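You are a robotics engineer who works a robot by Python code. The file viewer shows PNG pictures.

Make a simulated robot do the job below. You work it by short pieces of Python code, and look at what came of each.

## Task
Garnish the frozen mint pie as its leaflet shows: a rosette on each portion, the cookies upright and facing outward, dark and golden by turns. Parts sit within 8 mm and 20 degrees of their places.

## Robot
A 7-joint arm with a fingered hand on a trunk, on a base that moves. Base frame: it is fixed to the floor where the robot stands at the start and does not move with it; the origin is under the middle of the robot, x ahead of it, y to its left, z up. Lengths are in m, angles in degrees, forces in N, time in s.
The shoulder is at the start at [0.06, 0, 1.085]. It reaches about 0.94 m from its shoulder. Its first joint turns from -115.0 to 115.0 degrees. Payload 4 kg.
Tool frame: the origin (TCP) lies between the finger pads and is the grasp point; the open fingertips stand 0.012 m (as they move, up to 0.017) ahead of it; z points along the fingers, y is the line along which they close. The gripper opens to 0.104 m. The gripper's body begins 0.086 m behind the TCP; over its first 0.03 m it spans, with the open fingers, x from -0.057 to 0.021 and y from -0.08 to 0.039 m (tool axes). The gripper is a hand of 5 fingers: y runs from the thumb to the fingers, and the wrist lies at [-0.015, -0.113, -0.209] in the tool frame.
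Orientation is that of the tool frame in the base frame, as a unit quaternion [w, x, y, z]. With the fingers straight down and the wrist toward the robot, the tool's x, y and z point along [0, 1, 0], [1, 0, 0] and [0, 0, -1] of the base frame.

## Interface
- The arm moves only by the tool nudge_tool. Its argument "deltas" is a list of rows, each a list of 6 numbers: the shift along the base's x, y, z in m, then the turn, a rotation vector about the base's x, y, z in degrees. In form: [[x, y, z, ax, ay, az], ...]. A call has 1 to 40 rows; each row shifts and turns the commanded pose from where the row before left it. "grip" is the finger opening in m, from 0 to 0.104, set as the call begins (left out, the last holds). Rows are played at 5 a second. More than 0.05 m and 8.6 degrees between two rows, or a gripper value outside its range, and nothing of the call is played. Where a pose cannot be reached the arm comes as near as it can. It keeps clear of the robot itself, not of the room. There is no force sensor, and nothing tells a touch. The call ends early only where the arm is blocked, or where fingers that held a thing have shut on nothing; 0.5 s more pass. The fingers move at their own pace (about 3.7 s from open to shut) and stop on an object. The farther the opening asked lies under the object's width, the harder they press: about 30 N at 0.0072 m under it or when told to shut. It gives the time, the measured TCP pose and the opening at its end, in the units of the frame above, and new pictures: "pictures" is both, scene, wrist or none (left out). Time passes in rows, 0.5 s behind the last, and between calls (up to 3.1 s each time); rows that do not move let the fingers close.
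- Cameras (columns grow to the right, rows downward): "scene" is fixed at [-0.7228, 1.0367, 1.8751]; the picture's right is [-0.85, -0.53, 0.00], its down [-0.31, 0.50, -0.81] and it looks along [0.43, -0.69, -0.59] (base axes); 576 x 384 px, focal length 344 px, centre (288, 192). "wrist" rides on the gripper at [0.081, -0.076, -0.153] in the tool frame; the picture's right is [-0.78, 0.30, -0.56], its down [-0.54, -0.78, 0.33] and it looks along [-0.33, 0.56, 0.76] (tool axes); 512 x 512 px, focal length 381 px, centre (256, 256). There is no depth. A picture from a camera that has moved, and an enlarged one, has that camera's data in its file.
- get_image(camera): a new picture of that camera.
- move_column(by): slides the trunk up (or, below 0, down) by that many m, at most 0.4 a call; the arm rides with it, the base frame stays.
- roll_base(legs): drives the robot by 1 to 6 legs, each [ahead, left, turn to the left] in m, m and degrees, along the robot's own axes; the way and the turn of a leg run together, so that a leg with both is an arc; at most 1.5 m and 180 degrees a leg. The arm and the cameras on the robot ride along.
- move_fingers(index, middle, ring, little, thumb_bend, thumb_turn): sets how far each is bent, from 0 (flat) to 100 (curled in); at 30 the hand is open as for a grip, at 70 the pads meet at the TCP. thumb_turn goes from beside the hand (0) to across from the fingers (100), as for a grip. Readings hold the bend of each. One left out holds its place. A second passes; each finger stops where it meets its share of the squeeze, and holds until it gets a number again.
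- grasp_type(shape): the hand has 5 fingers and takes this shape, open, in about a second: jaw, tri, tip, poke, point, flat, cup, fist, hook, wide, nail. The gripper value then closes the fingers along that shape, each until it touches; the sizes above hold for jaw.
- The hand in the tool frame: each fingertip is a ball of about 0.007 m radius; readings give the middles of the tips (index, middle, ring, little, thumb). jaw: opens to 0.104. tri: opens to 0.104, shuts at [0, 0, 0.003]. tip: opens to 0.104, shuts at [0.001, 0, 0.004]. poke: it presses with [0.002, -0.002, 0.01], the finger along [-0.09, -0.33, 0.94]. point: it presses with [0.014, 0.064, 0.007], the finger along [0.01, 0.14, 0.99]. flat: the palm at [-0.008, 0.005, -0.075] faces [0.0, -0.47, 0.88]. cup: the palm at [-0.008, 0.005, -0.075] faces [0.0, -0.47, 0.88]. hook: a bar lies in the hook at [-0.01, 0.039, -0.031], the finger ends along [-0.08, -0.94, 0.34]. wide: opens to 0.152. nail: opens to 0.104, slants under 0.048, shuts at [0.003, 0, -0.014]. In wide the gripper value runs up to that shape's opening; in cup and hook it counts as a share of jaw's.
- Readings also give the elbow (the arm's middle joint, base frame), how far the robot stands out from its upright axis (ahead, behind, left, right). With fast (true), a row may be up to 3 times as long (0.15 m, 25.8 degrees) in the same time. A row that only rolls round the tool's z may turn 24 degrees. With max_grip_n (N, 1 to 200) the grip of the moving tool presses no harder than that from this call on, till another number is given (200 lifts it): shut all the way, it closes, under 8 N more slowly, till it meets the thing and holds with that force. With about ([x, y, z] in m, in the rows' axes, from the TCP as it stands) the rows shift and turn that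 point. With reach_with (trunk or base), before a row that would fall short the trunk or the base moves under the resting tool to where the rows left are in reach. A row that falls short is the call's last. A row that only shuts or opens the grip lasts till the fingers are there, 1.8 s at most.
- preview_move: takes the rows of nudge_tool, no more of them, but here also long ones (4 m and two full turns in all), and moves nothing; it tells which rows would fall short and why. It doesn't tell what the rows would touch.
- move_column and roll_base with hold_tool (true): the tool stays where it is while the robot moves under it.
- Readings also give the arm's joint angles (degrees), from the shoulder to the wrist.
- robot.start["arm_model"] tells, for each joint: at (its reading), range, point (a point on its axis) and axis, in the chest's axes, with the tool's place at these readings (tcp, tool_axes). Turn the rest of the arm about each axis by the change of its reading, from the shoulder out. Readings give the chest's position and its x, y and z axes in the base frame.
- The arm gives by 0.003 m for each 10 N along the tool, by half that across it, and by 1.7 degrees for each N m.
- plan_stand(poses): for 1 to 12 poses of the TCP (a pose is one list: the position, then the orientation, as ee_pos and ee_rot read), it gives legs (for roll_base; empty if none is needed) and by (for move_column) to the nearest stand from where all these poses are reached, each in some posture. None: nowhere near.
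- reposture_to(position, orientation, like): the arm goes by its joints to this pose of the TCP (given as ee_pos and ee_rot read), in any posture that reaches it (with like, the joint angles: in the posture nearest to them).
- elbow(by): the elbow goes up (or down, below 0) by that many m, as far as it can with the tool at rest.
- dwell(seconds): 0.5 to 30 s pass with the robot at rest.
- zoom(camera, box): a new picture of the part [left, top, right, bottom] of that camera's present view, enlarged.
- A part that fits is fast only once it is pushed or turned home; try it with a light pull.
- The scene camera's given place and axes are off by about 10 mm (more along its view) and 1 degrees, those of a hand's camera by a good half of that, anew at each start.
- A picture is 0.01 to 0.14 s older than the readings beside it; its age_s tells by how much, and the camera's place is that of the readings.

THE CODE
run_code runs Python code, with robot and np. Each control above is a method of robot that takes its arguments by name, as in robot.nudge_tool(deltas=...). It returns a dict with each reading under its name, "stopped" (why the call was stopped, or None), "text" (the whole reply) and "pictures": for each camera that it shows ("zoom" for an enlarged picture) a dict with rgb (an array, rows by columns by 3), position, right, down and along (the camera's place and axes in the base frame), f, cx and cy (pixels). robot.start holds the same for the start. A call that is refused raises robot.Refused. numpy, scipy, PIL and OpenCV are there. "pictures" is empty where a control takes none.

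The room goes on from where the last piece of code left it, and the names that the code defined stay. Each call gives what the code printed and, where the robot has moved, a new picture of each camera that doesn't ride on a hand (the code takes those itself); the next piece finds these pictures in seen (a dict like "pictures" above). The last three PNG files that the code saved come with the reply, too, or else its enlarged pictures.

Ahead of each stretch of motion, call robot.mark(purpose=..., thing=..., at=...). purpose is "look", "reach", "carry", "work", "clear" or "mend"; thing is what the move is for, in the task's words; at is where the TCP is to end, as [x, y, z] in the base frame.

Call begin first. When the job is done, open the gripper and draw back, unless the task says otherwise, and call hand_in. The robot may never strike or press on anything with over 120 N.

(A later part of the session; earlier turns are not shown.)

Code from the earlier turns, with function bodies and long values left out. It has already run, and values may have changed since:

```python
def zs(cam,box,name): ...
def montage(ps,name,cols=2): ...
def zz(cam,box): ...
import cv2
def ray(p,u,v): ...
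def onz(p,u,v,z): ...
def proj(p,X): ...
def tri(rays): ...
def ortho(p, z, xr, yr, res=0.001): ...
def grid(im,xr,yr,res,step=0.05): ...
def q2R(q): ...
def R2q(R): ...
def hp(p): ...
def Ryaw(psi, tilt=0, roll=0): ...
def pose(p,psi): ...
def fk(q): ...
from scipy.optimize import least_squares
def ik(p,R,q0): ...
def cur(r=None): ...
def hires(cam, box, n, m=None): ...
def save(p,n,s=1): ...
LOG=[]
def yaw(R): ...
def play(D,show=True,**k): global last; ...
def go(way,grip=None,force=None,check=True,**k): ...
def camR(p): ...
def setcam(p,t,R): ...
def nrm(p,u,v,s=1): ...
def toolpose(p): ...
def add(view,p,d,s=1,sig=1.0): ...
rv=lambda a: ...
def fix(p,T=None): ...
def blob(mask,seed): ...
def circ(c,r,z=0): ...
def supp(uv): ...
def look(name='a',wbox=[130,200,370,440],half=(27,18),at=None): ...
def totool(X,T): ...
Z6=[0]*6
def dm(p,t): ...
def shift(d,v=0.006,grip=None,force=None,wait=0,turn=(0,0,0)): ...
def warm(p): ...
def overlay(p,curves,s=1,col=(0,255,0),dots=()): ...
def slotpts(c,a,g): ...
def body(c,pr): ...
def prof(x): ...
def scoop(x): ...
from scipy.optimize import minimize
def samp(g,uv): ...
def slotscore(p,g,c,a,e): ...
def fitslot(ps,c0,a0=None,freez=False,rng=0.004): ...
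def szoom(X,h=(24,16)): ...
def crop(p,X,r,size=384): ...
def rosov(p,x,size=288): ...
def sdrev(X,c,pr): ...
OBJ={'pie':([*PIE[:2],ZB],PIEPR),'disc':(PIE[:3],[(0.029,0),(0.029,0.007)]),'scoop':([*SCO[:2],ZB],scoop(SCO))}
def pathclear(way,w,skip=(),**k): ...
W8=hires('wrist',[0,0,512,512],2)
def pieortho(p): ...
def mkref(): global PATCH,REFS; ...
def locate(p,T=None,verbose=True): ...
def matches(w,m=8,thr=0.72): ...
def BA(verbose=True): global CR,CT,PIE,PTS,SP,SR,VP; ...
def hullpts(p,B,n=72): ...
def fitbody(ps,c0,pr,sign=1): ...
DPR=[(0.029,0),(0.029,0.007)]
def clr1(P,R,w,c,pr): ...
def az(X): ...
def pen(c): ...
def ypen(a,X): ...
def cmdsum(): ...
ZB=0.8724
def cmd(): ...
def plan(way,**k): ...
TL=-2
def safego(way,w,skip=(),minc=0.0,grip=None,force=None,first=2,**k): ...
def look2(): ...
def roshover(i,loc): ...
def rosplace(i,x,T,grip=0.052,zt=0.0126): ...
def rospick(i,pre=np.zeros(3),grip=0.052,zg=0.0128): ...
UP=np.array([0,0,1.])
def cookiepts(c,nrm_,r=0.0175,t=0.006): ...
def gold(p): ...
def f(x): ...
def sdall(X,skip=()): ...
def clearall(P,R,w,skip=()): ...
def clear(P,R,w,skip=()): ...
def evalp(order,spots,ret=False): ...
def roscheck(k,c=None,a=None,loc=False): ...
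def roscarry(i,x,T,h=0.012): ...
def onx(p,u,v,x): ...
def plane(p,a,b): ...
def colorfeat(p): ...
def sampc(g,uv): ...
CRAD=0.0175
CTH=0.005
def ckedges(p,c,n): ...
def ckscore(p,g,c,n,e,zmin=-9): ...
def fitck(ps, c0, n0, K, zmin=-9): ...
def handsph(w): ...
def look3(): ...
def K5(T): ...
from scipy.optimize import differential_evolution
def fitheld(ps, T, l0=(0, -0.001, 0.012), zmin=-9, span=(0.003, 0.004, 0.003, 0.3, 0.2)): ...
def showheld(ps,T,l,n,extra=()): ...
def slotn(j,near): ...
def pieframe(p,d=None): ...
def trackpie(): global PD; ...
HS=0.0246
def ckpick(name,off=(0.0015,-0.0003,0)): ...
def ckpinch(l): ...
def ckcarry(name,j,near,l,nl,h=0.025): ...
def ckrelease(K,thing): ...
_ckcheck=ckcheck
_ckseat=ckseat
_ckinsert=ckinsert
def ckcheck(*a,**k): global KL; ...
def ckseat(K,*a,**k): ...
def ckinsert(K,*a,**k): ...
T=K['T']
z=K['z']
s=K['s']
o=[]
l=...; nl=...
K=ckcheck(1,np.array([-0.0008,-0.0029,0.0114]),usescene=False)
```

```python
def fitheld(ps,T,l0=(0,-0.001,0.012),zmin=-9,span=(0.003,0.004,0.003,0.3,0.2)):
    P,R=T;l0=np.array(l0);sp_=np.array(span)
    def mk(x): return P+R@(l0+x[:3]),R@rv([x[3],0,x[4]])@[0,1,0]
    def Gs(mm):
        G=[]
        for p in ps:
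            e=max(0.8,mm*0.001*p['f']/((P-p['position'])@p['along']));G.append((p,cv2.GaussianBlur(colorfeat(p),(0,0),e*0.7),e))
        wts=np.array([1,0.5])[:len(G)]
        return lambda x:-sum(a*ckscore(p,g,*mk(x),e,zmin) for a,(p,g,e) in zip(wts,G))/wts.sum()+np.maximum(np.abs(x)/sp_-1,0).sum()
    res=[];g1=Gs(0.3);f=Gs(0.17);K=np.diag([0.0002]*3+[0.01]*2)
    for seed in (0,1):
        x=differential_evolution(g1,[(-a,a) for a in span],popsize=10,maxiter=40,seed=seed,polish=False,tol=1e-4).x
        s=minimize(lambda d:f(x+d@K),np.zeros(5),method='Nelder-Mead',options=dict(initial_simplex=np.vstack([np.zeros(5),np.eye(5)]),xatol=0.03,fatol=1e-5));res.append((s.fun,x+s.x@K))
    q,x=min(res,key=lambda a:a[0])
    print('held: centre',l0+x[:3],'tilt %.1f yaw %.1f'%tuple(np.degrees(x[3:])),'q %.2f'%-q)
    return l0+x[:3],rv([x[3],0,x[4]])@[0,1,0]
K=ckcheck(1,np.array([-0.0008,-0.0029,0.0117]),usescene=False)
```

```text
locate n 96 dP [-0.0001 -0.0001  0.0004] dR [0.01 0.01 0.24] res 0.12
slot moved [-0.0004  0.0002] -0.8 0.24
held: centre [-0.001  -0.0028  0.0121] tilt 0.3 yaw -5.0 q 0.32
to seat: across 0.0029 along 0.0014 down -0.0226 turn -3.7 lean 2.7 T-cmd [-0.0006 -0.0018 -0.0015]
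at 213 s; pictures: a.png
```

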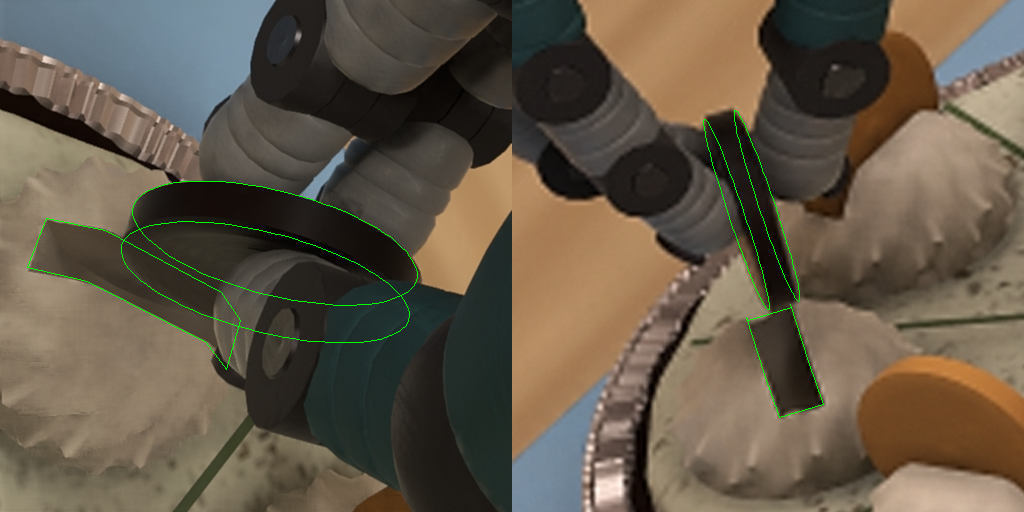

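```python
K['l'][2]=0.0117
K=ckinsert(K,'dark cookie',usescene=False)
```

```text
t 214.4 P [0.5209 0.4268 0.9652] yaw 58.4 z-axis [ 0.0041  0.0072 -1.    ] w 0.0018 stop None q [51.2, 55.7, 72.7, 96.9, -49.4, 34.7, -10.6]
   tips [[0.0089, 0.0054, 0.0041], [-0.0076, 0.0074, 0.0039], [-0.0257, -0.0059, -0.0643], [-0.0374, -0.0068, -0.0692], [-0.0014, -0.0113, 0.0027]] [70.0, 70.0, 100.0, 100.0, 68.0, 100.0]
locate n 91 dP [ 0.0001 -0.0005 -0.0003] dR [-0.   -0.    0.28] res 0.11
held: centre [-0.0007 -0.003   0.0113] tilt -0.3 yaw -4.9 q 0.35
to seat: across -0.0009 along -0.0009 down -0.0164 turn -0.3 lean 0.8 T-cmd [-0.0007 -0.0005 -0.0013]
t 215.7 P [0.5215 0.4254 0.9482] yaw 58.4 z-axis [ 0.006   0.0066 -1.    ] w 0.0019 stop None q [50.5, 56.6, 70.7, 97.4, -50.4, 32.6, -10.5]
   tips [[0.0089, 0.0054, 0.0041], [-0.0076, 0.0074, 0.0039], [-0.0257, -0.0059, -0.0643], [-0.0374, -0.0068, -0.0692], [-0.0014, -0.0113, 0.0027]] [70.0, 70.0, 100.0, 100.0, 68.0, 100.0]
locate n 85 dP [-0.0003 -0.001   0.0002] dR [-0.01 -0.    0.2 ] res 0.14
held: centre [-0.0006 -0.003   0.0117] tilt 0.5 yaw -5.8 q 0.33
to seat: across -0.0004 along 0.0003 down 0.0000 turn -1.2 lean 0.0 T-cmd [-0.0002 -0.0004 -0.0011]
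t 217.2 P [0.5213 0.4254 0.9477] yaw 58.6 z-axis [ 0.006   0.0066 -1.    ] w 0.0164 stop None q [50.5, 56.6, 70.7, 97.4, -50.5, 32.6, -10.5]
   tips [[0.0093, 0.0152, 0.0039], [-0.0081, 0.0148, 0.004], [-0.0249, -0.0055, -0.0568], [-0.0367, -0.0086, -0.0623], [-0.0006, -0.017, 0.0028]] [63.0, 64.0, 96.0, 97.0, 63.0, 100.0]
locate n 81 dP [-0.0003 -0.001   0.0002] dR [-0.   -0.    0.19] res 0.15
held: centre [-0.0018 -0.0024  0.0117] tilt -1.3 yaw -4.9 q 0.43
to seat: across -0.0008 along 0.0013 down 0.0004 turn -0.2 lean 1.8 T-cmd [-0.0004 -0.0003 -0.0015]
at 217 s; pictures: scene, a.png, c.png
```

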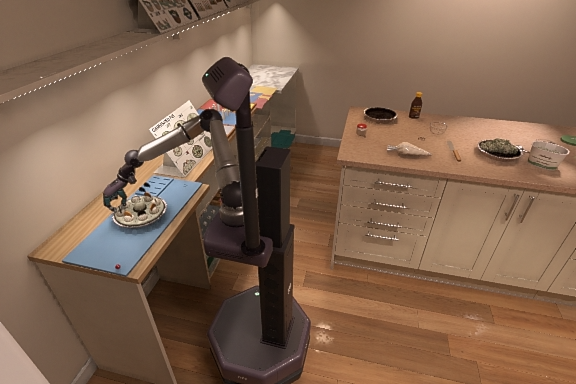

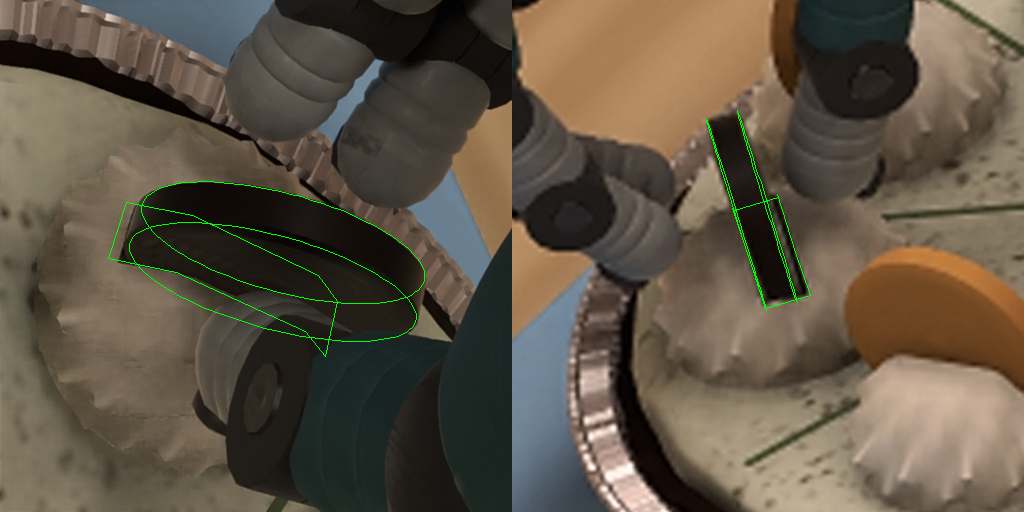

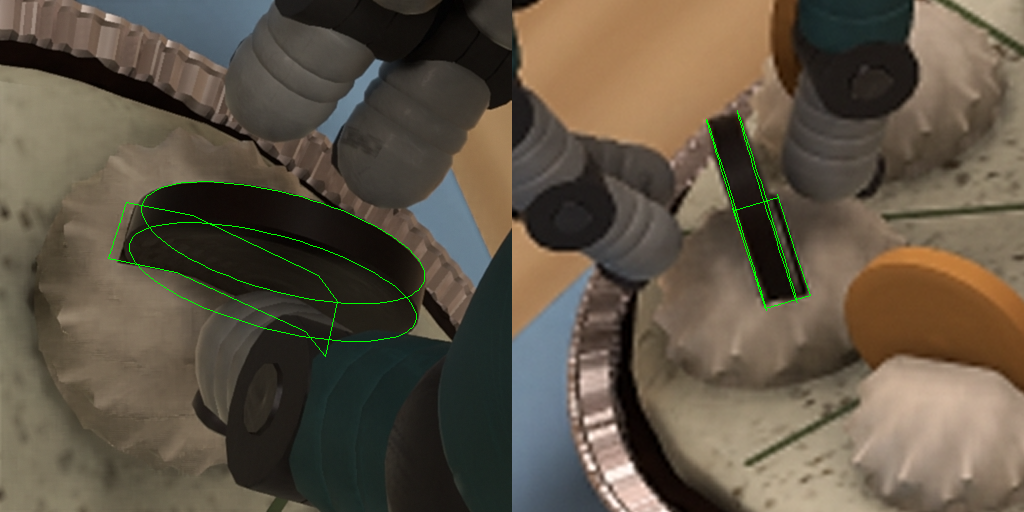

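```python
l,nl=ckpick('d1',off=(0,0,-0.0005))
ckcarry('d1',7,-27,l,nl)
K=ckcheck(7,l)
```

```text
rows 26 min clear (0.0031, 'c1', 1) every row is in reach
t 222.8 P [0.6424 0.1945 0.9033] yaw -73.3 z-axis [ 0.0121 -0.0548 -0.9984] w 0.0164 stop None q [14.9, 53.0, 11.7, 70.7, -56.5, 65.0, 111.8]
   tips [[0.0093, 0.0152, 0.0039], [-0.0081, 0.0148, 0.004], [-0.0248, -0.0063, -0.0556], [-0.0359, -0.0069, -0.0619], [-0.0006, -0.017, 0.0028]] [63.0, 64.0, 95.0, 96.0, 63.0, 100.0]
before pinch [0.001  0.0004 0.0133] 0.43 [-0.0003  0.0016 -0.0002]
t 224.3 P [0.6424 0.1944 0.9031] yaw -73.3 z-axis [ 0.0121 -0.0548 -0.9984] w 0.0013 stop None q [14.9, 53.1, 11.7, 70.7, -56.5, 65.0, 111.8]
   tips [[0.0097, 0.0067, 0.004], [-0.0089, 0.0079, 0.0047], [-0.0247, -0.0066, -0.0598], [-0.0364, -0.0071, -0.066], [-0.0005, -0.0093, 0.0034]] [69.0, 69.0, 98.0, 99.0, 69.0, 100.0]
held: centre [ 0.002  -0.0013  0.0128] tilt -1.3 yaw -3.2 q 0.30
rows 13 min clear (0.0212, 'd0', 2) every row is in reach
t 227.4 P [0.5533 0.322  0.9742] yaw -30.9 z-axis [ 0.0508 -0.0287 -0.9983] w 0.001 stop None q [12.4, 29.0, 19.9, 100.8, -66.2, 44.2, 98.5]
   tips [[0.0095, 0.0068, 0.0039], [-0.0079, 0.0086, 0.0028], [-0.0256, -0.0048, -0.0643], [-0.037, -0.0057, -0.0692], [-0.001, -0.0103, 0.0031]] [69.0, 70.0, 100.0, 100.0, 69.0, 100.0]
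locate n 79 dP [-0.0006 -0.0014 -0.0002] dR [-0.02  0.02  0.24] res 0.19
slot moved [-0.0001  0.0004] 1.3 0.28
held: centre [ 0.0014 -0.0017  0.0129] tilt 0.0 yaw -3.6 q 0.42
to seat: across 0.0004 along 0.0010 down -0.0234 turn 0.7 lean 3.3 T-cmd [-0.0003 -0.     -0.0014]
at 227 s; pictures: scene, b.png, a.png
```

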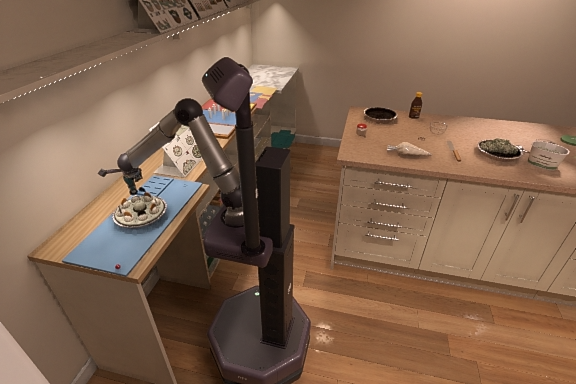

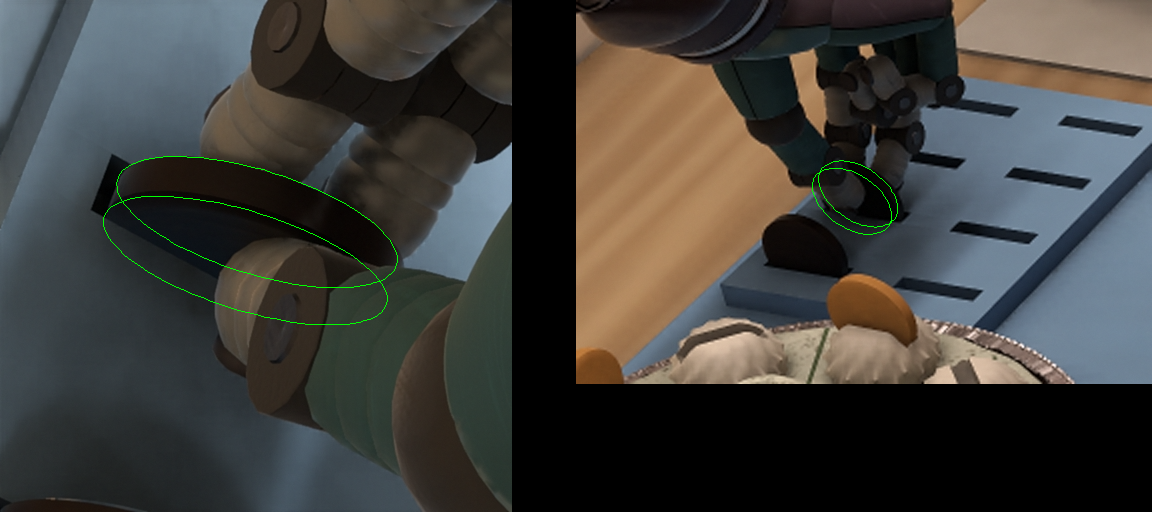

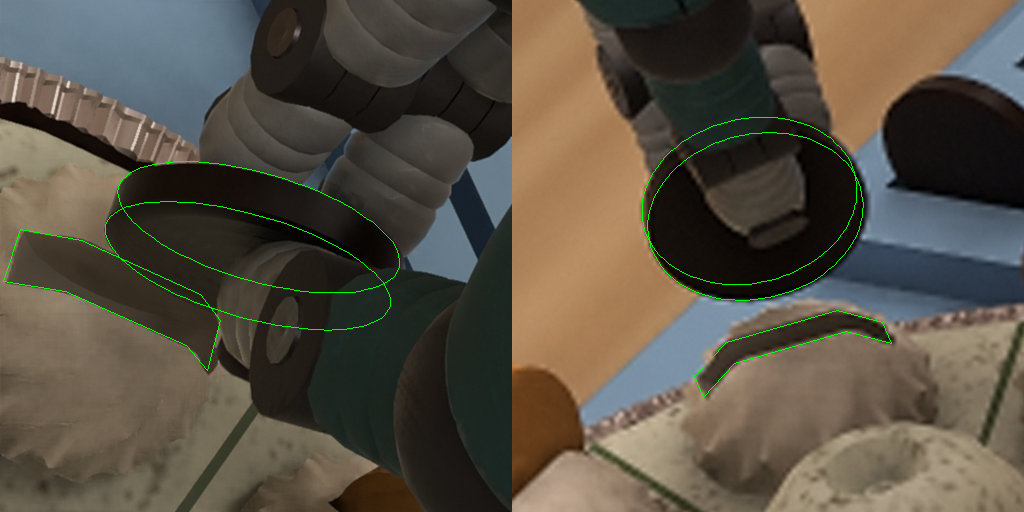

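```python
K=ckinsert(K,'dark cookie')
l,nl=ckpick('d0',off=(0,0.0005,-0.0003))
ckcarry('d0',5,63,l,nl)
K=ckcheck(5,l,usescene=False)
```

```text
t 228.2 P [0.5533 0.3205 0.9663] yaw -29.7 z-axis [ 0.  0. -1.] w 0.001 stop None q [14.7, 30.3, 21.4, 99.2, -62.3, 43.4, 93.3]
   tips [[0.0095, 0.0068, 0.0039], [-0.0079, 0.0086, 0.0028], [-0.0256, -0.0048, -0.0643], [-0.037, -0.0057, -0.0692], [-0.001, -0.0103, 0.0031]] [69.0, 70.0, 100.0, 100.0, 69.0, 100.0]
locate n 83 dP [ 0.0003 -0.0003 -0.0001] dR [-0.02  0.02  0.11] res 0.16
held: centre [ 0.0013 -0.0019  0.0128] tilt 0.9 yaw -3.9 q 0.42
to seat: across 0.0001 along -0.0002 down -0.0163 turn -0.4 lean -0.9 T-cmd [-0.0001  0.0001 -0.0007]
t 229.7 P [0.5534 0.3209 0.9499] yaw -29.7 z-axis [ 0.  0. -1.] w 0.0011 stop None q [15.0, 32.0, 21.8, 100.1, -65.4, 42.5, 96.6]
   tips [[0.0095, 0.0068, 0.0039], [-0.0079, 0.0086, 0.0028], [-0.0256, -0.0048, -0.0643], [-0.037, -0.0057, -0.0692], [-0.001, -0.0103, 0.0031]] [69.0, 70.0, 100.0, 100.0, 69.0, 100.0]
locate n 83 dP [-0.0002 -0.0006  0.0001] dR [-0.02  0.03  0.24] res 0.16
held: centre [ 0.0024 -0.0023  0.0123] tilt 1.3 yaw -5.7 q 0.31
to seat: across 0.0014 along -0.0001 down -0.0003 turn -2.3 lean -1.3 T-cmd [-0.0014 -0.0003 -0.0011]
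t 231.2 P [0.5535 0.3208 0.9499] yaw -29.7 z-axis [ 0.0007  0.0027 -1.    ] w 0.0158 stop None q [15.0, 32.0, 21.7, 100.1, -65.4, 42.5, 96.6]
   tips [[0.0088, 0.0168, 0.0057], [-0.0082, 0.0158, 0.0034], [-0.0255, -0.0079, -0.0558], [-0.0356, -0.0079, -0.0632], [0.0005, -0.0173, 0.0025]] [63.0, 64.0, 96.0, 96.0, 64.0, 100.0]
locate n 77 dP [-0.0002 -0.0006  0.0001] dR [-0.02  0.02  0.23] res 0.18
held: centre [ 0.0013 -0.0013  0.0127] tilt -1.4 yaw -4.0 q 0.42
to seat: across 0.0002 along 0.0010 down 0.0000 turn -0.6 lean 1.5 T-cmd [-0.0013 -0.0004 -0.0011]
rows 14 min clear (0.0041, 'c7', 1) every row is in reach
t 234.4 P [0.6299 0.2336 0.9023] yaw -73.4 z-axis [ 0.018  -0.054  -0.9984] w 0.0158 stop None q [10.8, 52.3, 11.4, 72.3, -55.5, 66.7, 115.3]
   tips [[0.0088, 0.0168, 0.0057], [-0.0082, 0.0158, 0.0034], [-0.0257, -0.007, -0.0566], [-0.0356, -0.0079, -0.0632], [0.0005, -0.0173, 0.0025]] [63.0, 64.0, 95.0, 96.0, 64.0, 100.0]
before pinch [ 0.0017 -0.0015  0.0118] 0.43 [ 0.     -0.0002 -0.0015]
t 235.9 P [0.6302 0.2336 0.9022] yaw -73.4 z-axis [ 0.016  -0.0543 -0.9984] w 0.0014 stop None q [10.8, 52.3, 11.4, 72.2, -55.5, 66.8, 115.2]
   tips [[0.0088, 0.007, 0.0053], [-0.0078, 0.0089, 0.0045], [-0.0238, -0.0063, -0.0608], [-0.0361, -0.0079, -0.0668], [-0.0004, -0.0086, 0.0025]] [68.0, 69.0, 99.0, 99.0, 69.0, 100.0]
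held: centre [ 0.0021 -0.0025  0.0115] tilt 7.6 yaw -3.1 q 0.26
rows 27 min clear (0.0282, 'rack', 2) every row is in reach
t 241.9 P [0.4565 0.2888 0.9713] yaw 59.5 z-axis [ 0.0228  0.0456 -0.9987] w 0.0008 stop None q [81.9, 57.6, 84.2, 111.7, -41.1, 36.9, -30.1]
   tips [[0.0088, 0.007, 0.0053], [-0.009, 0.0086, 0.004], [-0.0245, -0.0054, -0.0641], [-0.0366, -0.0064, -0.0684], [0.0003, -0.0096, 0.0025]] [68.0, 69.0, 100.0, 100.0, 69.0, 100.0]
locate n 86 dP [ 0.0005 -0.0008 -0.0002] dR [-0.01  0.02  0.36] res 0.14
slot moved [ 0.0003 -0.0002] 0.3 0.28
held: centre [ 0.0019 -0.0024  0.011 ] tilt 3.2 yaw -3.2 q 0.39
to seat: across 0.0007 along 0.0010 down -0.0236 turn 0.0 lean -0.0 T-cmd [ 0.0006 -0.0013 -0.0019]
at 242 s; pictures: scene, c.png, b.png, a.png
```

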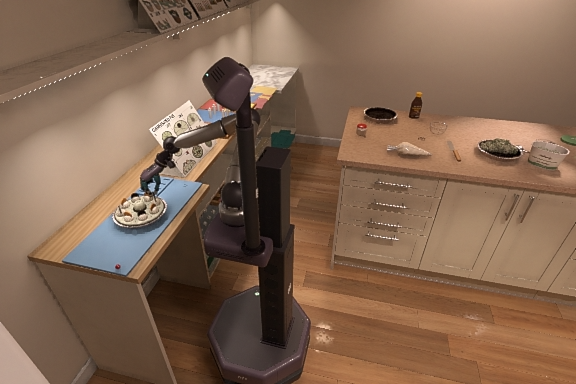

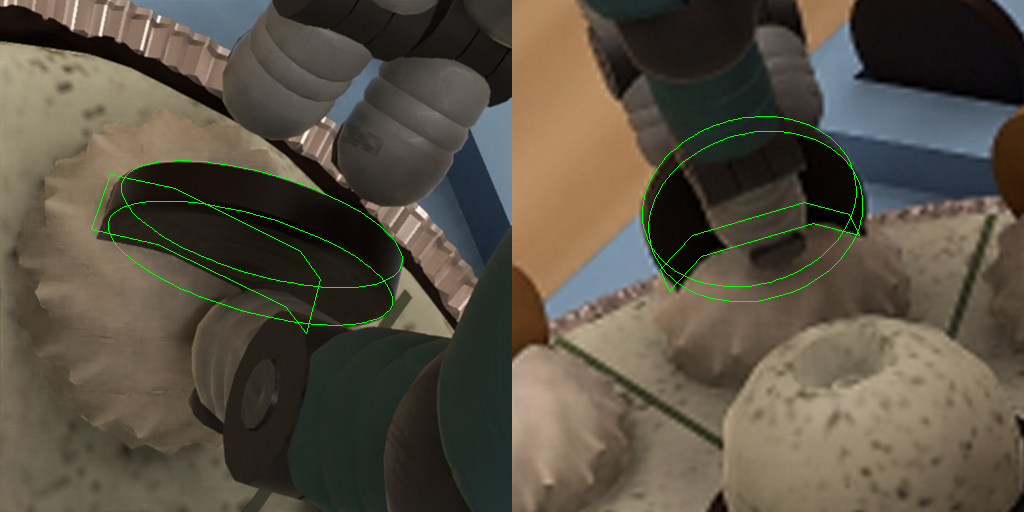

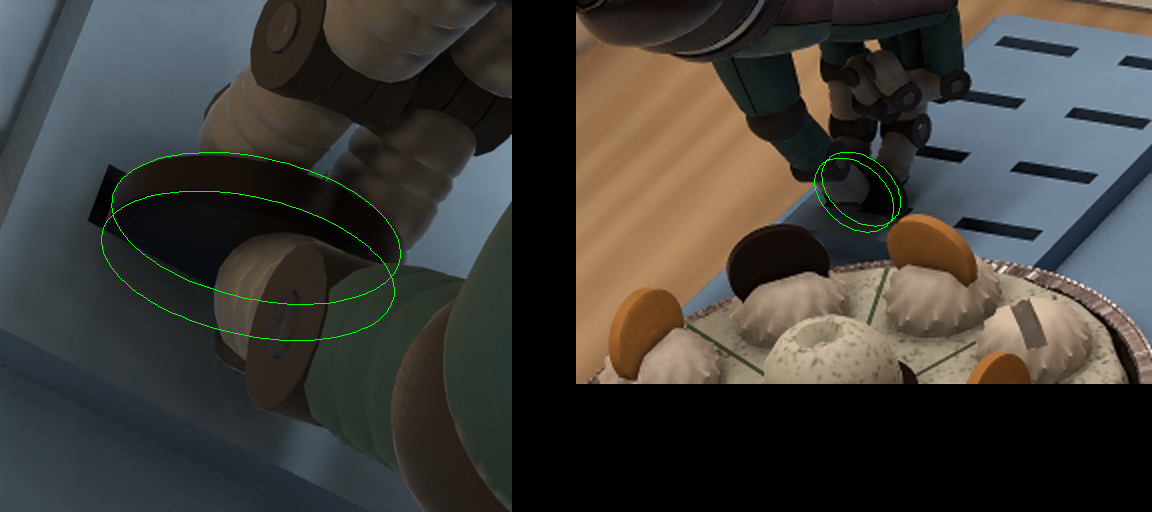

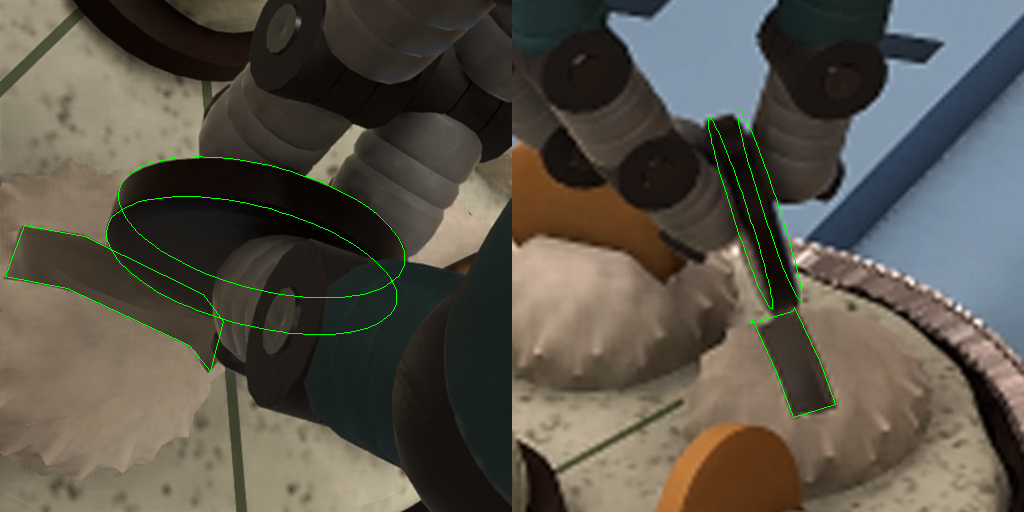

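```python
K=ckcheck(5,np.array([0.0014,-0.0019,0.0122]),usescene=False);K['l'][2]=0.0122
K=ckinsert(K,'dark cookie',usescene=False)
ch=szoom(PTS['cherry'],(18,12))
def red(p): a=p['rgb'].astype(float);return (a[...,0]>2.0*a[...,1])&(a[...,0]>25)
def sph(c,r): return np.vstack([circ(c,r*np.cos(t),r*np.sin(t)) for t in np.linspace(-1.5,1.5,31)])
ob=[(p,supp(blob(red(p),proj(p,PTS['cherry']-[0,0,0.003])))) for p in (ch,fix(W8,VP['W8']))]
s_=least_squares(lambda x:np.concatenate([supp(proj(p,sph(x[:3],x[3])))-c for p,c in ob]),[*PTS['cherry'],0.009],x_scale=0.001,loss='cauchy');CH=s_.x;print(CH,np.abs(s_.fun).max());save(ch,'b')
```

```text
locate n 86 dP [ 0.0005 -0.0007 -0.0002] dR [-0.01  0.01  0.36] res 0.15
slot moved [ 0.0003 -0.0002] 0.3 0.28
held: centre [ 0.0016 -0.002   0.0117] tilt 3.4 yaw -3.4 q 0.38
to seat: across 0.0004 along 0.0013 down -0.0229 turn -0.2 lean -0.3 T-cmd [ 0.0006 -0.0013 -0.0019]
t 242.9 P [0.4555 0.2897 0.9653] yaw 59.5 z-axis [ 0.0228  0.0456 -0.9987] w 0.0008 stop None q [81.5, 57.7, 83.1, 112.5, -41.6, 35.6, -29.9]
   tips [[0.0088, 0.007, 0.0053], [-0.009, 0.0086, 0.004], [-0.0245, -0.0054, -0.0641], [-0.0366, -0.0064, -0.0684], [0.0003, -0.0096, 0.0025]] [68.0, 69.0, 100.0, 100.0, 69.0, 100.0]
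locate n 79 dP [ 0.0007 -0.0009 -0.0005] dR [-0.02  0.01  0.32] res 0.21
held: centre [ 0.0016 -0.002   0.0117] tilt 3.3 yaw -3.4 q 0.36
to seat: across -0.0005 along -0.0013 down -0.0155 turn -0.2 lean -0.2 T-cmd [-0.0004 -0.0002 -0.0019]
t 244.5 P [0.4551 0.2901 0.9496] yaw 59.5 z-axis [ 0.0228  0.0456 -0.9987] w 0.0007 stop None q [80.8, 59.3, 81.4, 112.8, -44.0, 34.4, -29.2]
   tips [[0.009, 0.0055, 0.0042], [-0.0086, 0.0084, 0.0043], [-0.0245, -0.0054, -0.0641], [-0.0366, -0.0064, -0.0684], [-0.0007, -0.01, 0.0035]] [70.0, 69.0, 100.0, 100.0, 69.0, 100.0]
locate n 79 dP [ 0.0009 -0.0005 -0.0005] dR [-0.02  0.03  0.36] res 0.25
held: centre [ 0.0019 -0.0024  0.0112] tilt 2.0 yaw -7.5 q 0.35
to seat: across -0.0001 along -0.0006 down -0.0010 turn -4.3 lean 1.2 T-cmd [-0.0003  0.0003 -0.0016]
t 245.9 P [0.4553 0.29   0.9497] yaw 59.5 z-axis [ 0.0228  0.0456 -0.9987] w 0.0161 stop None q [80.8, 59.2, 81.4, 112.8, -44.0, 34.4, -29.2]
   tips [[0.009, 0.015, 0.0044], [-0.0089, 0.0152, 0.0036], [-0.0248, -0.0065, -0.0563], [-0.0356, -0.0067, -0.063], [0.0003, -0.0166, 0.0029]] [64.0, 64.0, 95.0, 97.0, 64.0, 100.0]
locate n 81 dP [ 0.0009 -0.0005 -0.0005] dR [-0.02  0.05  0.35] res 0.25
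held: centre [ 0.0016 -0.0014  0.0132] tilt 1.6 yaw -5.1 q 0.39
to seat: across -0.0011 along 0.0001 down 0.0008 turn -1.8 lean 1.5 T-cmd [-0.0001  0.0002 -0.0014]
[0.3014 0.6099 0.8815 0.009 ] 1.8206389494441169
at 246 s; pictures: scene, a.png, c.png, b.png
```

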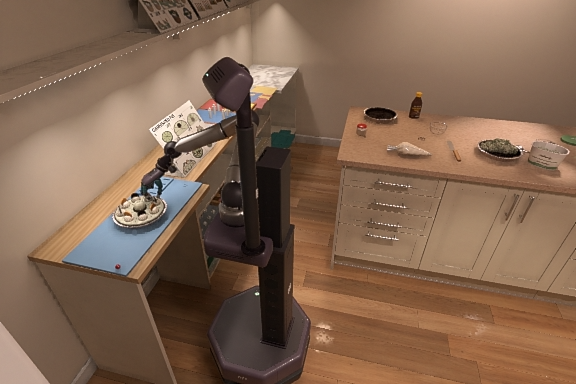

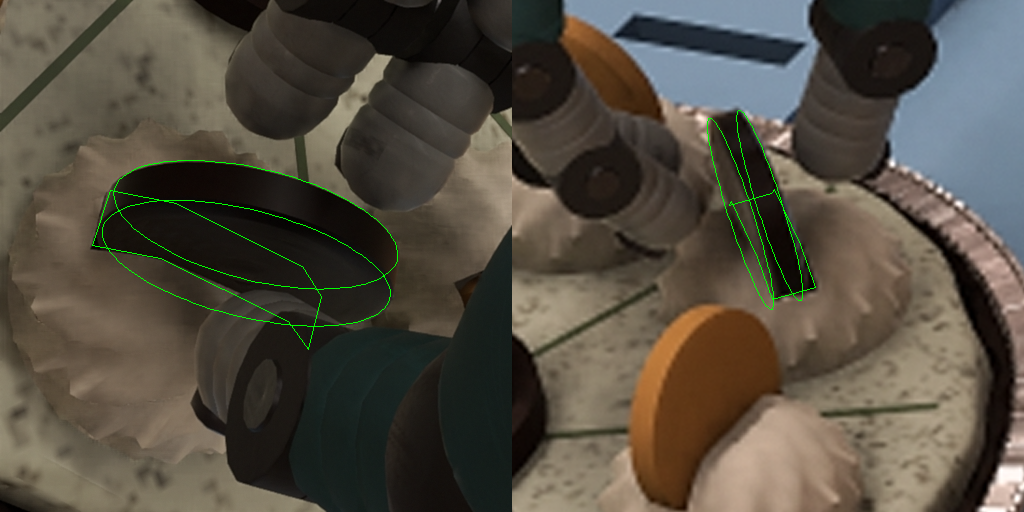

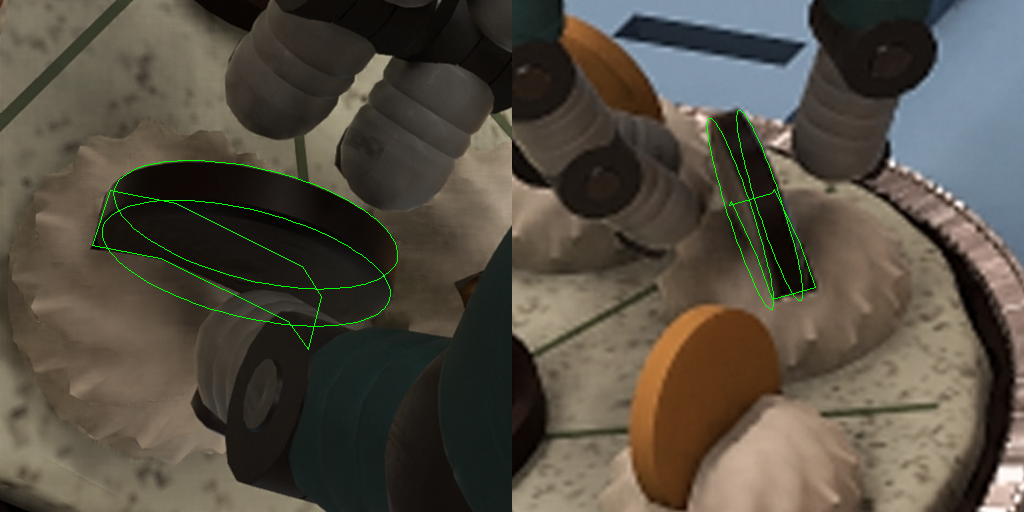

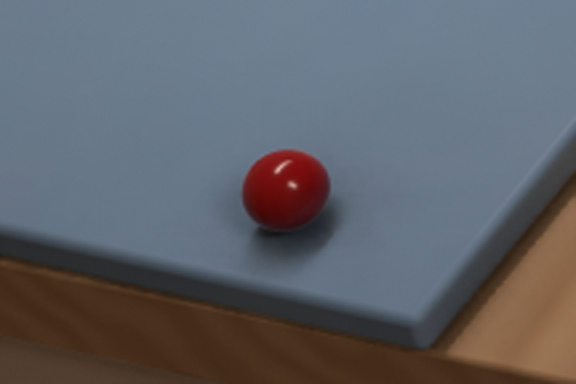

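```python
P,R=cmd();Rg=Ryaw(52,TL);G=CH[:3]-Rg@[0,0.0015,0.0035]
robot.mark(purpose='reach',thing='cherry',at=list(G))
OBJ['cherry']=(np.r_[CH[:2],ZB],[(0.009,0),(0.009,0.011),(0.006,0.016),(0.002,0.018)])
safego([(P+[0,0,0.01],R,0.01),(P+[0,0,0.034],R,0.018),((0.39,0.44,0.986),Ryaw(55,TL)),(G+[0.005,-0.01,0.055],Rg),(G+[0,0,0.024],Rg,0.016)],0.026,grip=0.026,first=1)
def chcheck(c0,loc=False):
    w,z,s=look3();T=locate(w) if loc else toolpose(w);z=fix(z,T)
    if loc: s=pieframe(s)
    ob=[]
    for p in (z,s):
        m=red(p).astype(np.uint8);n_,lb,stt,cen=cv2.connectedComponentsWithStats(m)
        k=min([k for k in range(1,n_) if stt[k,4]>150],key=lambda k:np.linalg.norm(cen[k]-proj(p,c0)));yy,xx=np.nonzero(lb==k);ob.append((p,supp(np.c_[xx,yy]+0.5)+0.3))
    def f(x):
        r=np.concatenate([(c-supp(proj(p,sph(x,0.009))))*((x-p['position'])@p['along'])/p['f']*1000 for p,c in ob]);return np.where(r>0,r*3,r)
    s_=least_squares(f,c0,x_scale=0.001);s_=least_squares(f,s_.x,x_scale=0.001,loss='cauchy',f_scale=0.3);c=s_.x
    print('cherry',c,'in tool',totool(c,T),'T',T[0],'T-cmd',T[0]-cmd()[0])
    def ring(p):
        d=c-p['position'];return cookiepts(c,d,0.009,0)[0]
    montage([overlay(p,[ring(p)]) for p in (z,crop(s,c,0.045,512))],'a');return c,T,z,s
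c,T,z,s=chcheck(CH[:3])
```

```text
rows 16 min clear (0.0099, 'c5', 1) every row is in reach
t 250.6 P [0.2999 0.6089 0.9064] yaw 52.2 z-axis [ 0.0167  0.0302 -0.9994] w 0.0249 stop None q [-47.4, 26.6, -13.1, 119.1, -43.2, -5.9, 47.6]
   tips [[0.0089, 0.0201, 0.0043], [-0.009, 0.0196, 0.0035], [-0.0252, -0.007, -0.0546], [-0.036, -0.0093, -0.0622], [-0.0006, -0.0207, 0.0039]] [60.0, 60.0, 95.0, 96.0, 61.0, 100.0]
cherry [0.3016 0.6095 0.8805] in tool [-0.001   0.0011  0.0262] T [0.2997 0.6085 0.9067] T-cmd [-0.0007 -0.0001 -0.0023]
at 251 s; pictures: scene, a.png
```

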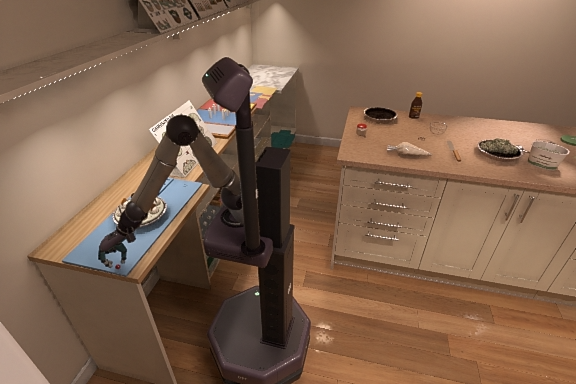

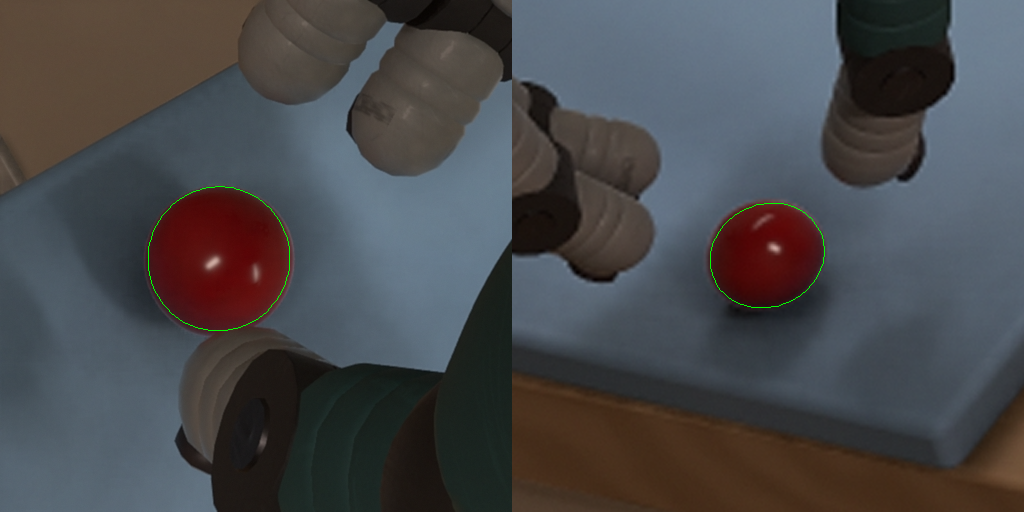

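```python
shift(np.array([0.3014,0.6097,0.8815])-T[1]@[0,0.0015,0.0036]-T[0],v=0.007)
c,T,z,s=chcheck(CH[:3]);l=totool(c,T);assert abs(l[0])<0.002 and abs(l[1]-0.0015)<0.002 and abs(l[2]-0.004)<0.002
play([Z6],grip=0.0,max_grip_n=4)
c,T,z,s=chcheck(c)
```

```text
t 251.9 P [0.3009 0.6093 0.8862] yaw 52.2 z-axis [ 0.0167  0.0302 -0.9994] w 0.0249 stop None q [-51.6, 30.6, -18.1, 119.3, -39.5, -10.3, 45.8]
   tips [[0.0089, 0.0201, 0.0043], [-0.009, 0.0196, 0.0035], [-0.0252, -0.007, -0.0546], [-0.036, -0.0093, -0.0622], [-0.0006, -0.0207, 0.0039]] [60.0, 60.0, 95.0, 96.0, 61.0, 100.0]
cherry [0.3006 0.6103 0.882 ] in tool [0.0008 0.0008 0.0034] T [0.3007 0.6091 0.8854] T-cmd [-0.0004  0.0005 -0.0019]
t 253.3 P [0.3009 0.6092 0.8862] yaw 52.2 z-axis [ 0.0167  0.0302 -0.9994] w 0.0126 stop None q [-51.7, 30.6, -18.2, 119.3, -39.5, -10.4, 45.8]
   tips [[0.0092, 0.0158, 0.0036], [-0.0093, 0.0142, 0.0042], [-0.0251, -0.007, -0.0601], [-0.0361, -0.0075, -0.0666], [-0.0005, -0.0137, 0.0027]] [64.0, 64.0, 98.0, 99.0, 66.0, 100.0]
cherry [0.3005 0.6107 0.8822] in tool [0.0013 0.0012 0.0032] T [0.3007 0.6089 0.8854] T-cmd [-0.0004  0.0004 -0.0019]
at 253 s; pictures: scene, a.png
```

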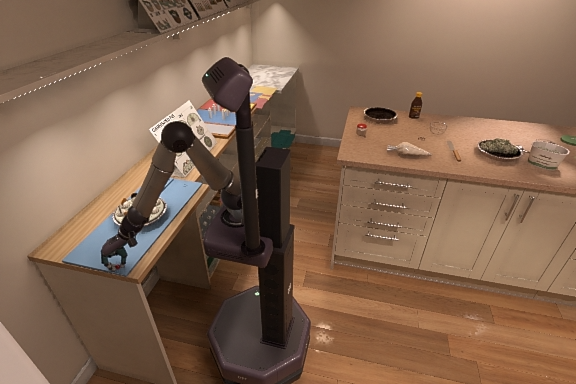

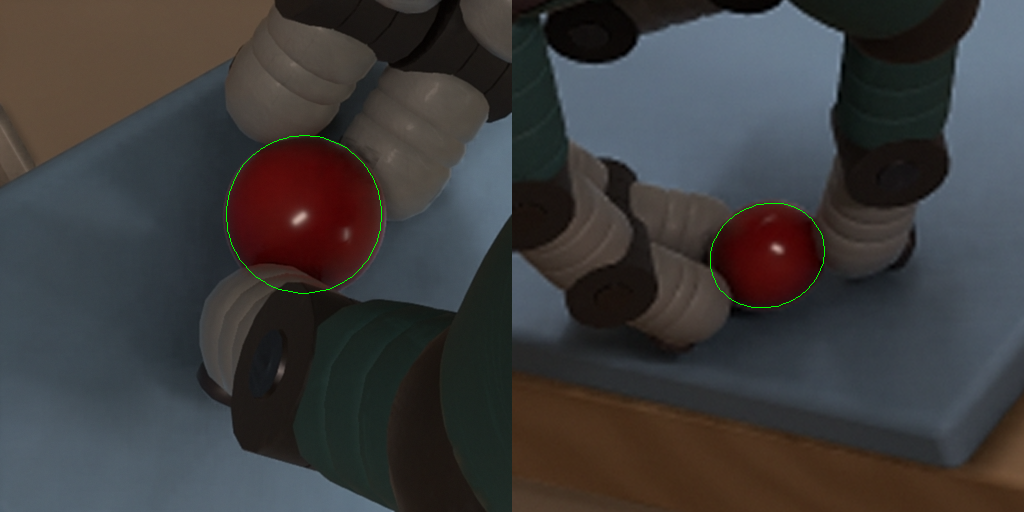

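```python
OBJ.pop('cherry');P,R=cmd();Rg=Ryaw(35,TL);DM=PIE[:3]+[0.0005,0,0.039];G=DM+[0,0,0.006]-Rg@[0.0005,0.0012,0.0035]
robot.mark(purpose='carry',thing='cherry',at=list(G))
safego([(P+[0,0,0.016],R,0.008),(P+[0.005,-0.008,0.05],R,0.02),((0.38,0.5,0.988),Ryaw(46,TL)),(G+[-0.008,0.01,0.034],Rg),(G+[0,0,0.02],Rg,0.01)],0.013,v=0.03)
sp=trackpie()
c,T,z,s=chcheck(cur()[0]-[0,0,0.0035],True)
save(z,'b',2);save(sp,'c',2)
```

```text
rows 17 min clear (0.0201, 'scoop', 16) every row is in reach
t 257.7 P [0.4854 0.3541 0.9791] yaw 35.0 z-axis [ 0.0263  0.0246 -0.9994] w 0.0116 stop None q [58.0, 30.7, 60.3, 113.4, -35.1, 15.8, 3.2]
   tips [[0.0077, 0.0142, 0.0039], [-0.0093, 0.0142, 0.0042], [-0.025, -0.0056, -0.062], [-0.0367, -0.0071, -0.067], [-0.0005, -0.0137, 0.0027]] [64.0, 64.0, 99.0, 100.0, 66.0, 100.0]
pie moved [0.0002 0.0009] -0.19 84
locate n 118 dP [ 0.0001 -0.0012  0.0007] dR [-0.    0.01  0.15] res 0.11
cherry [0.4872 0.3546 0.9753] in tool [0.0005 0.002  0.0043] T [0.4857 0.353  0.9795] T-cmd [ 0.0003 -0.0005 -0.0014]
at 258 s; pictures: scene, a.png, b.png, c.png
```

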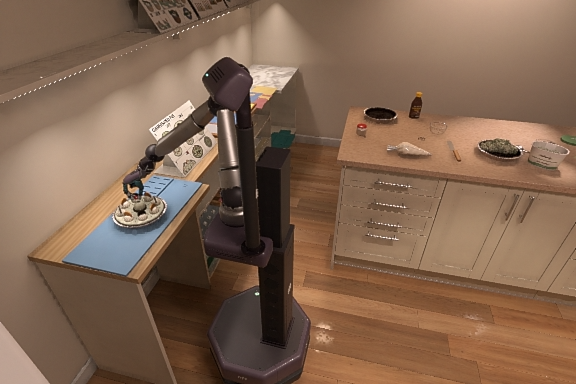

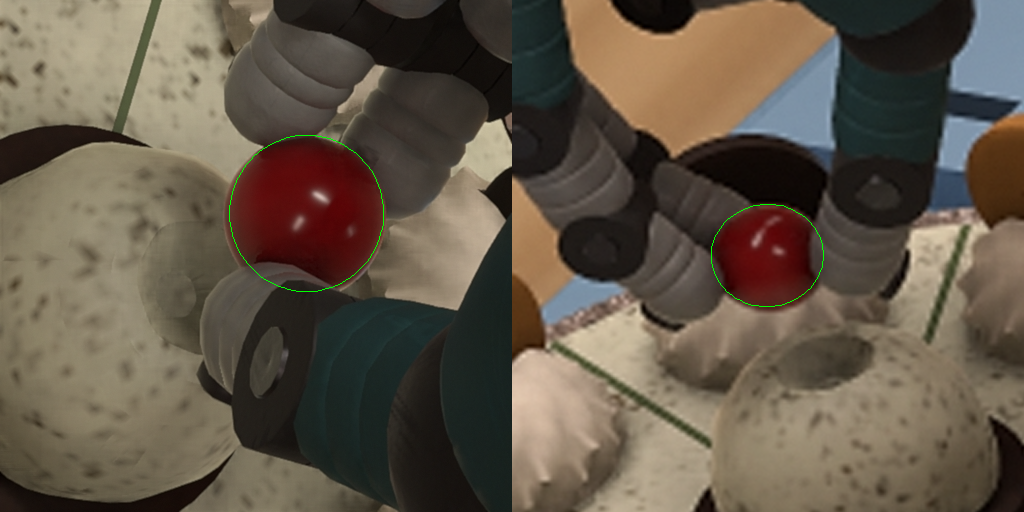

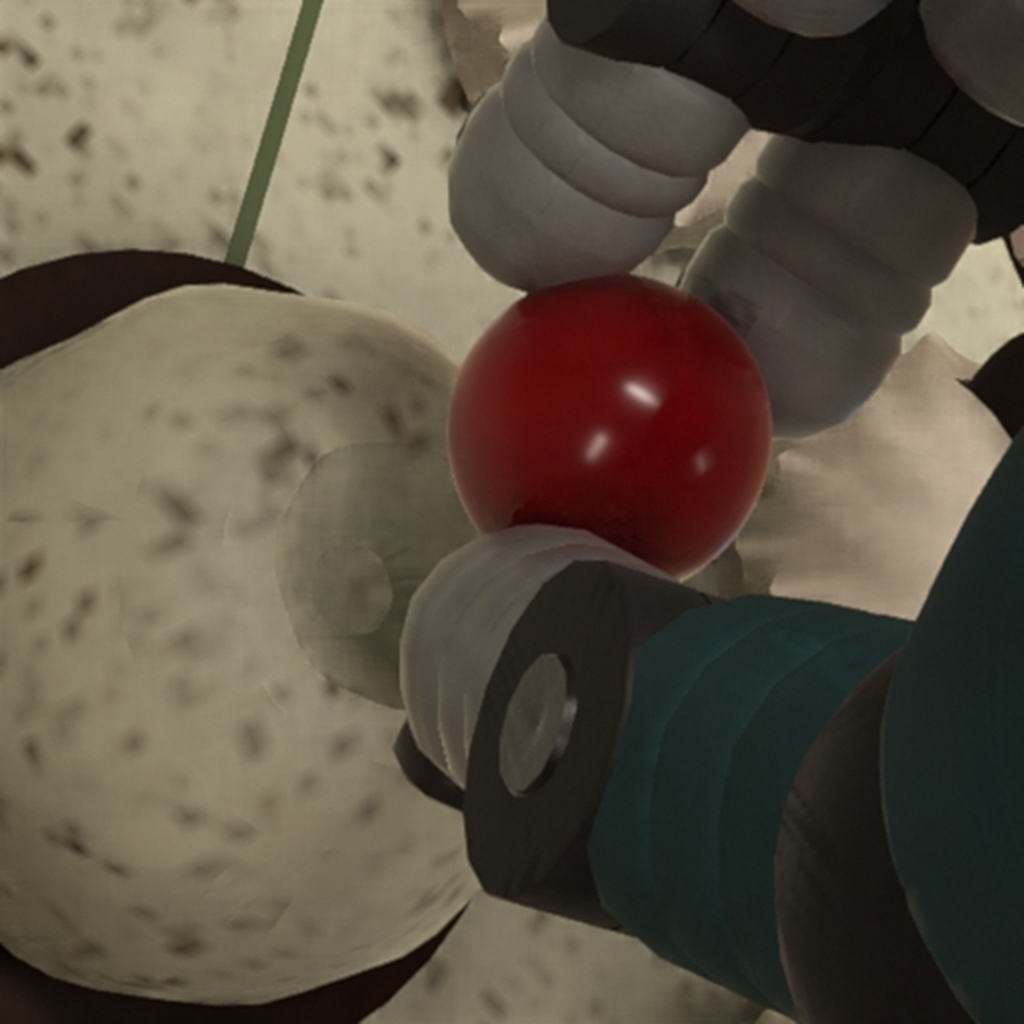

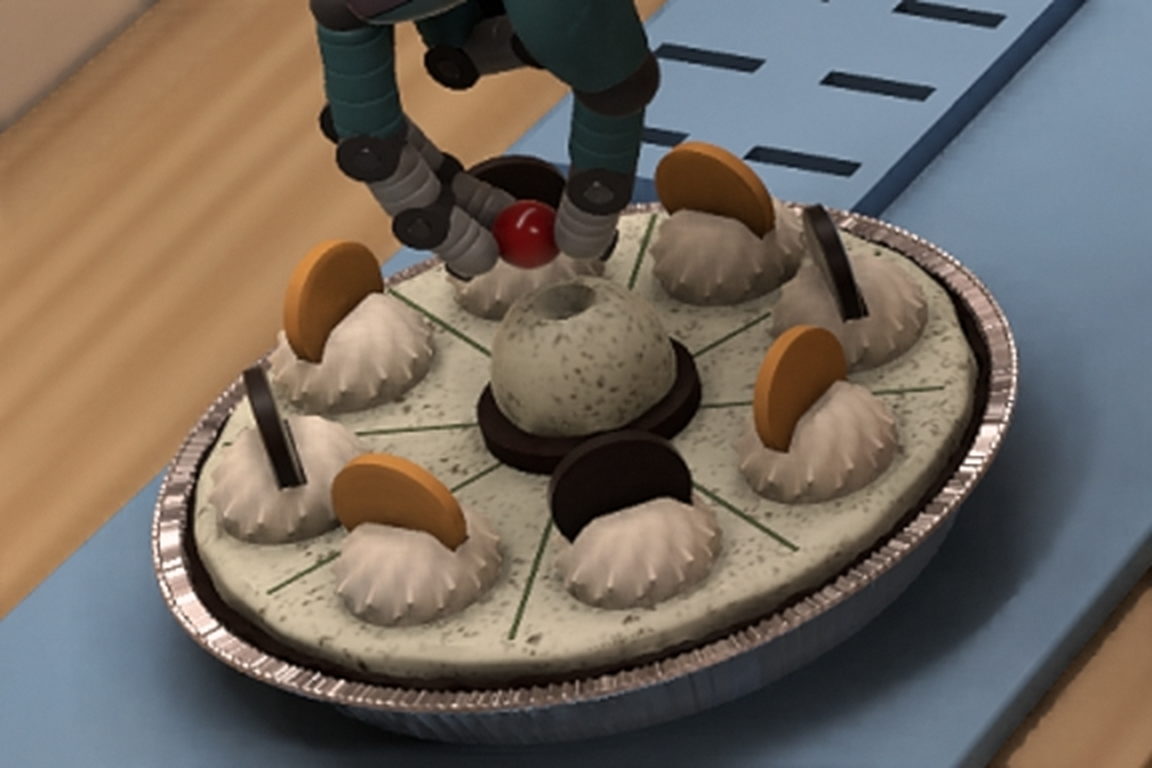

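```python
sc=crop(s,c,0.045,512)
pw=np.array([(375,441),(320,457),(290,505),(277,555),(287,612),(312,665),(355,693),(400,708)])/2
ps_=np.array([(777,372),(785,352),(815,336),(850,333),(874,347),(866,368),(835,385),(797,389)])-[512,0]
def dist(U,pts): return np.array([cv2.pointPolygonTest(U.astype(np.float32),(float(a),float(b)),True) for a,b in pts])
s_=least_squares(lambda x:np.r_[dist(proj(z,circ(x,x[3])),pw),dist(proj(sc,circ(x,x[3])),ps_)],[*DM,0.008],x_scale=0.001,diff_step=1e-4);DMc=s_.x;print(DMc,s_.fun.round(1),DMc[:3]-PIE[:3])
cc,e=tri([ray(z,610/2,434/2),ray(sc,768-512,257)]);print(cc,e,totool(cc,T))
print('floor',tri([ray(z,351/2,591/2),(DMc[:3],UP)]))
```

```text
[0.4838 0.3521 0.9521 0.0083] [-0.1 -2.1  1.1  0.3  1.  -1.4  1.  -0.7  1.9  0.  -0.3  0.1  0.1  0.2 -0.  -1. ] [-0.0019 -0.0026  0.0396]
[0.4871 0.3545 0.9749] [0.0002, 0.0002] [0.0004 0.0018 0.0046]
floor (array([0.4838, 0.352 , 0.9465]), [0.0001, 0.0001])
at 258 s; pictures: none, as the robot has not moved
```

```python
print(onz(sp,565/2,300/2,0.9521)-PIE[:3])
wz=fix(hires('wrist',[130,250,310,430],1),T)
dc=fitbody([wz,s],PIE[:3],DPR);print('disc',dc-PIE[:3])
cb=np.r_[DMc[:2],PIE[2]+0.007]
montage([overlay(crop(p,PIE[:3]+[0,0,0.025],0.045,560),[circ(DMc[:3],DMc[3]),circ(cb,0.0234),circ(dc,0.029),circ(dc,0.029,0.007)]) for p in (wz,pieframe(szoom(PIE[:3]+[0,0,0.025])))],'a')
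```

```text
[-0.0019 -0.003   0.0397]
disc [-0.0001 -0.0023  0.    ]
at 258 s; pictures: a.png
```

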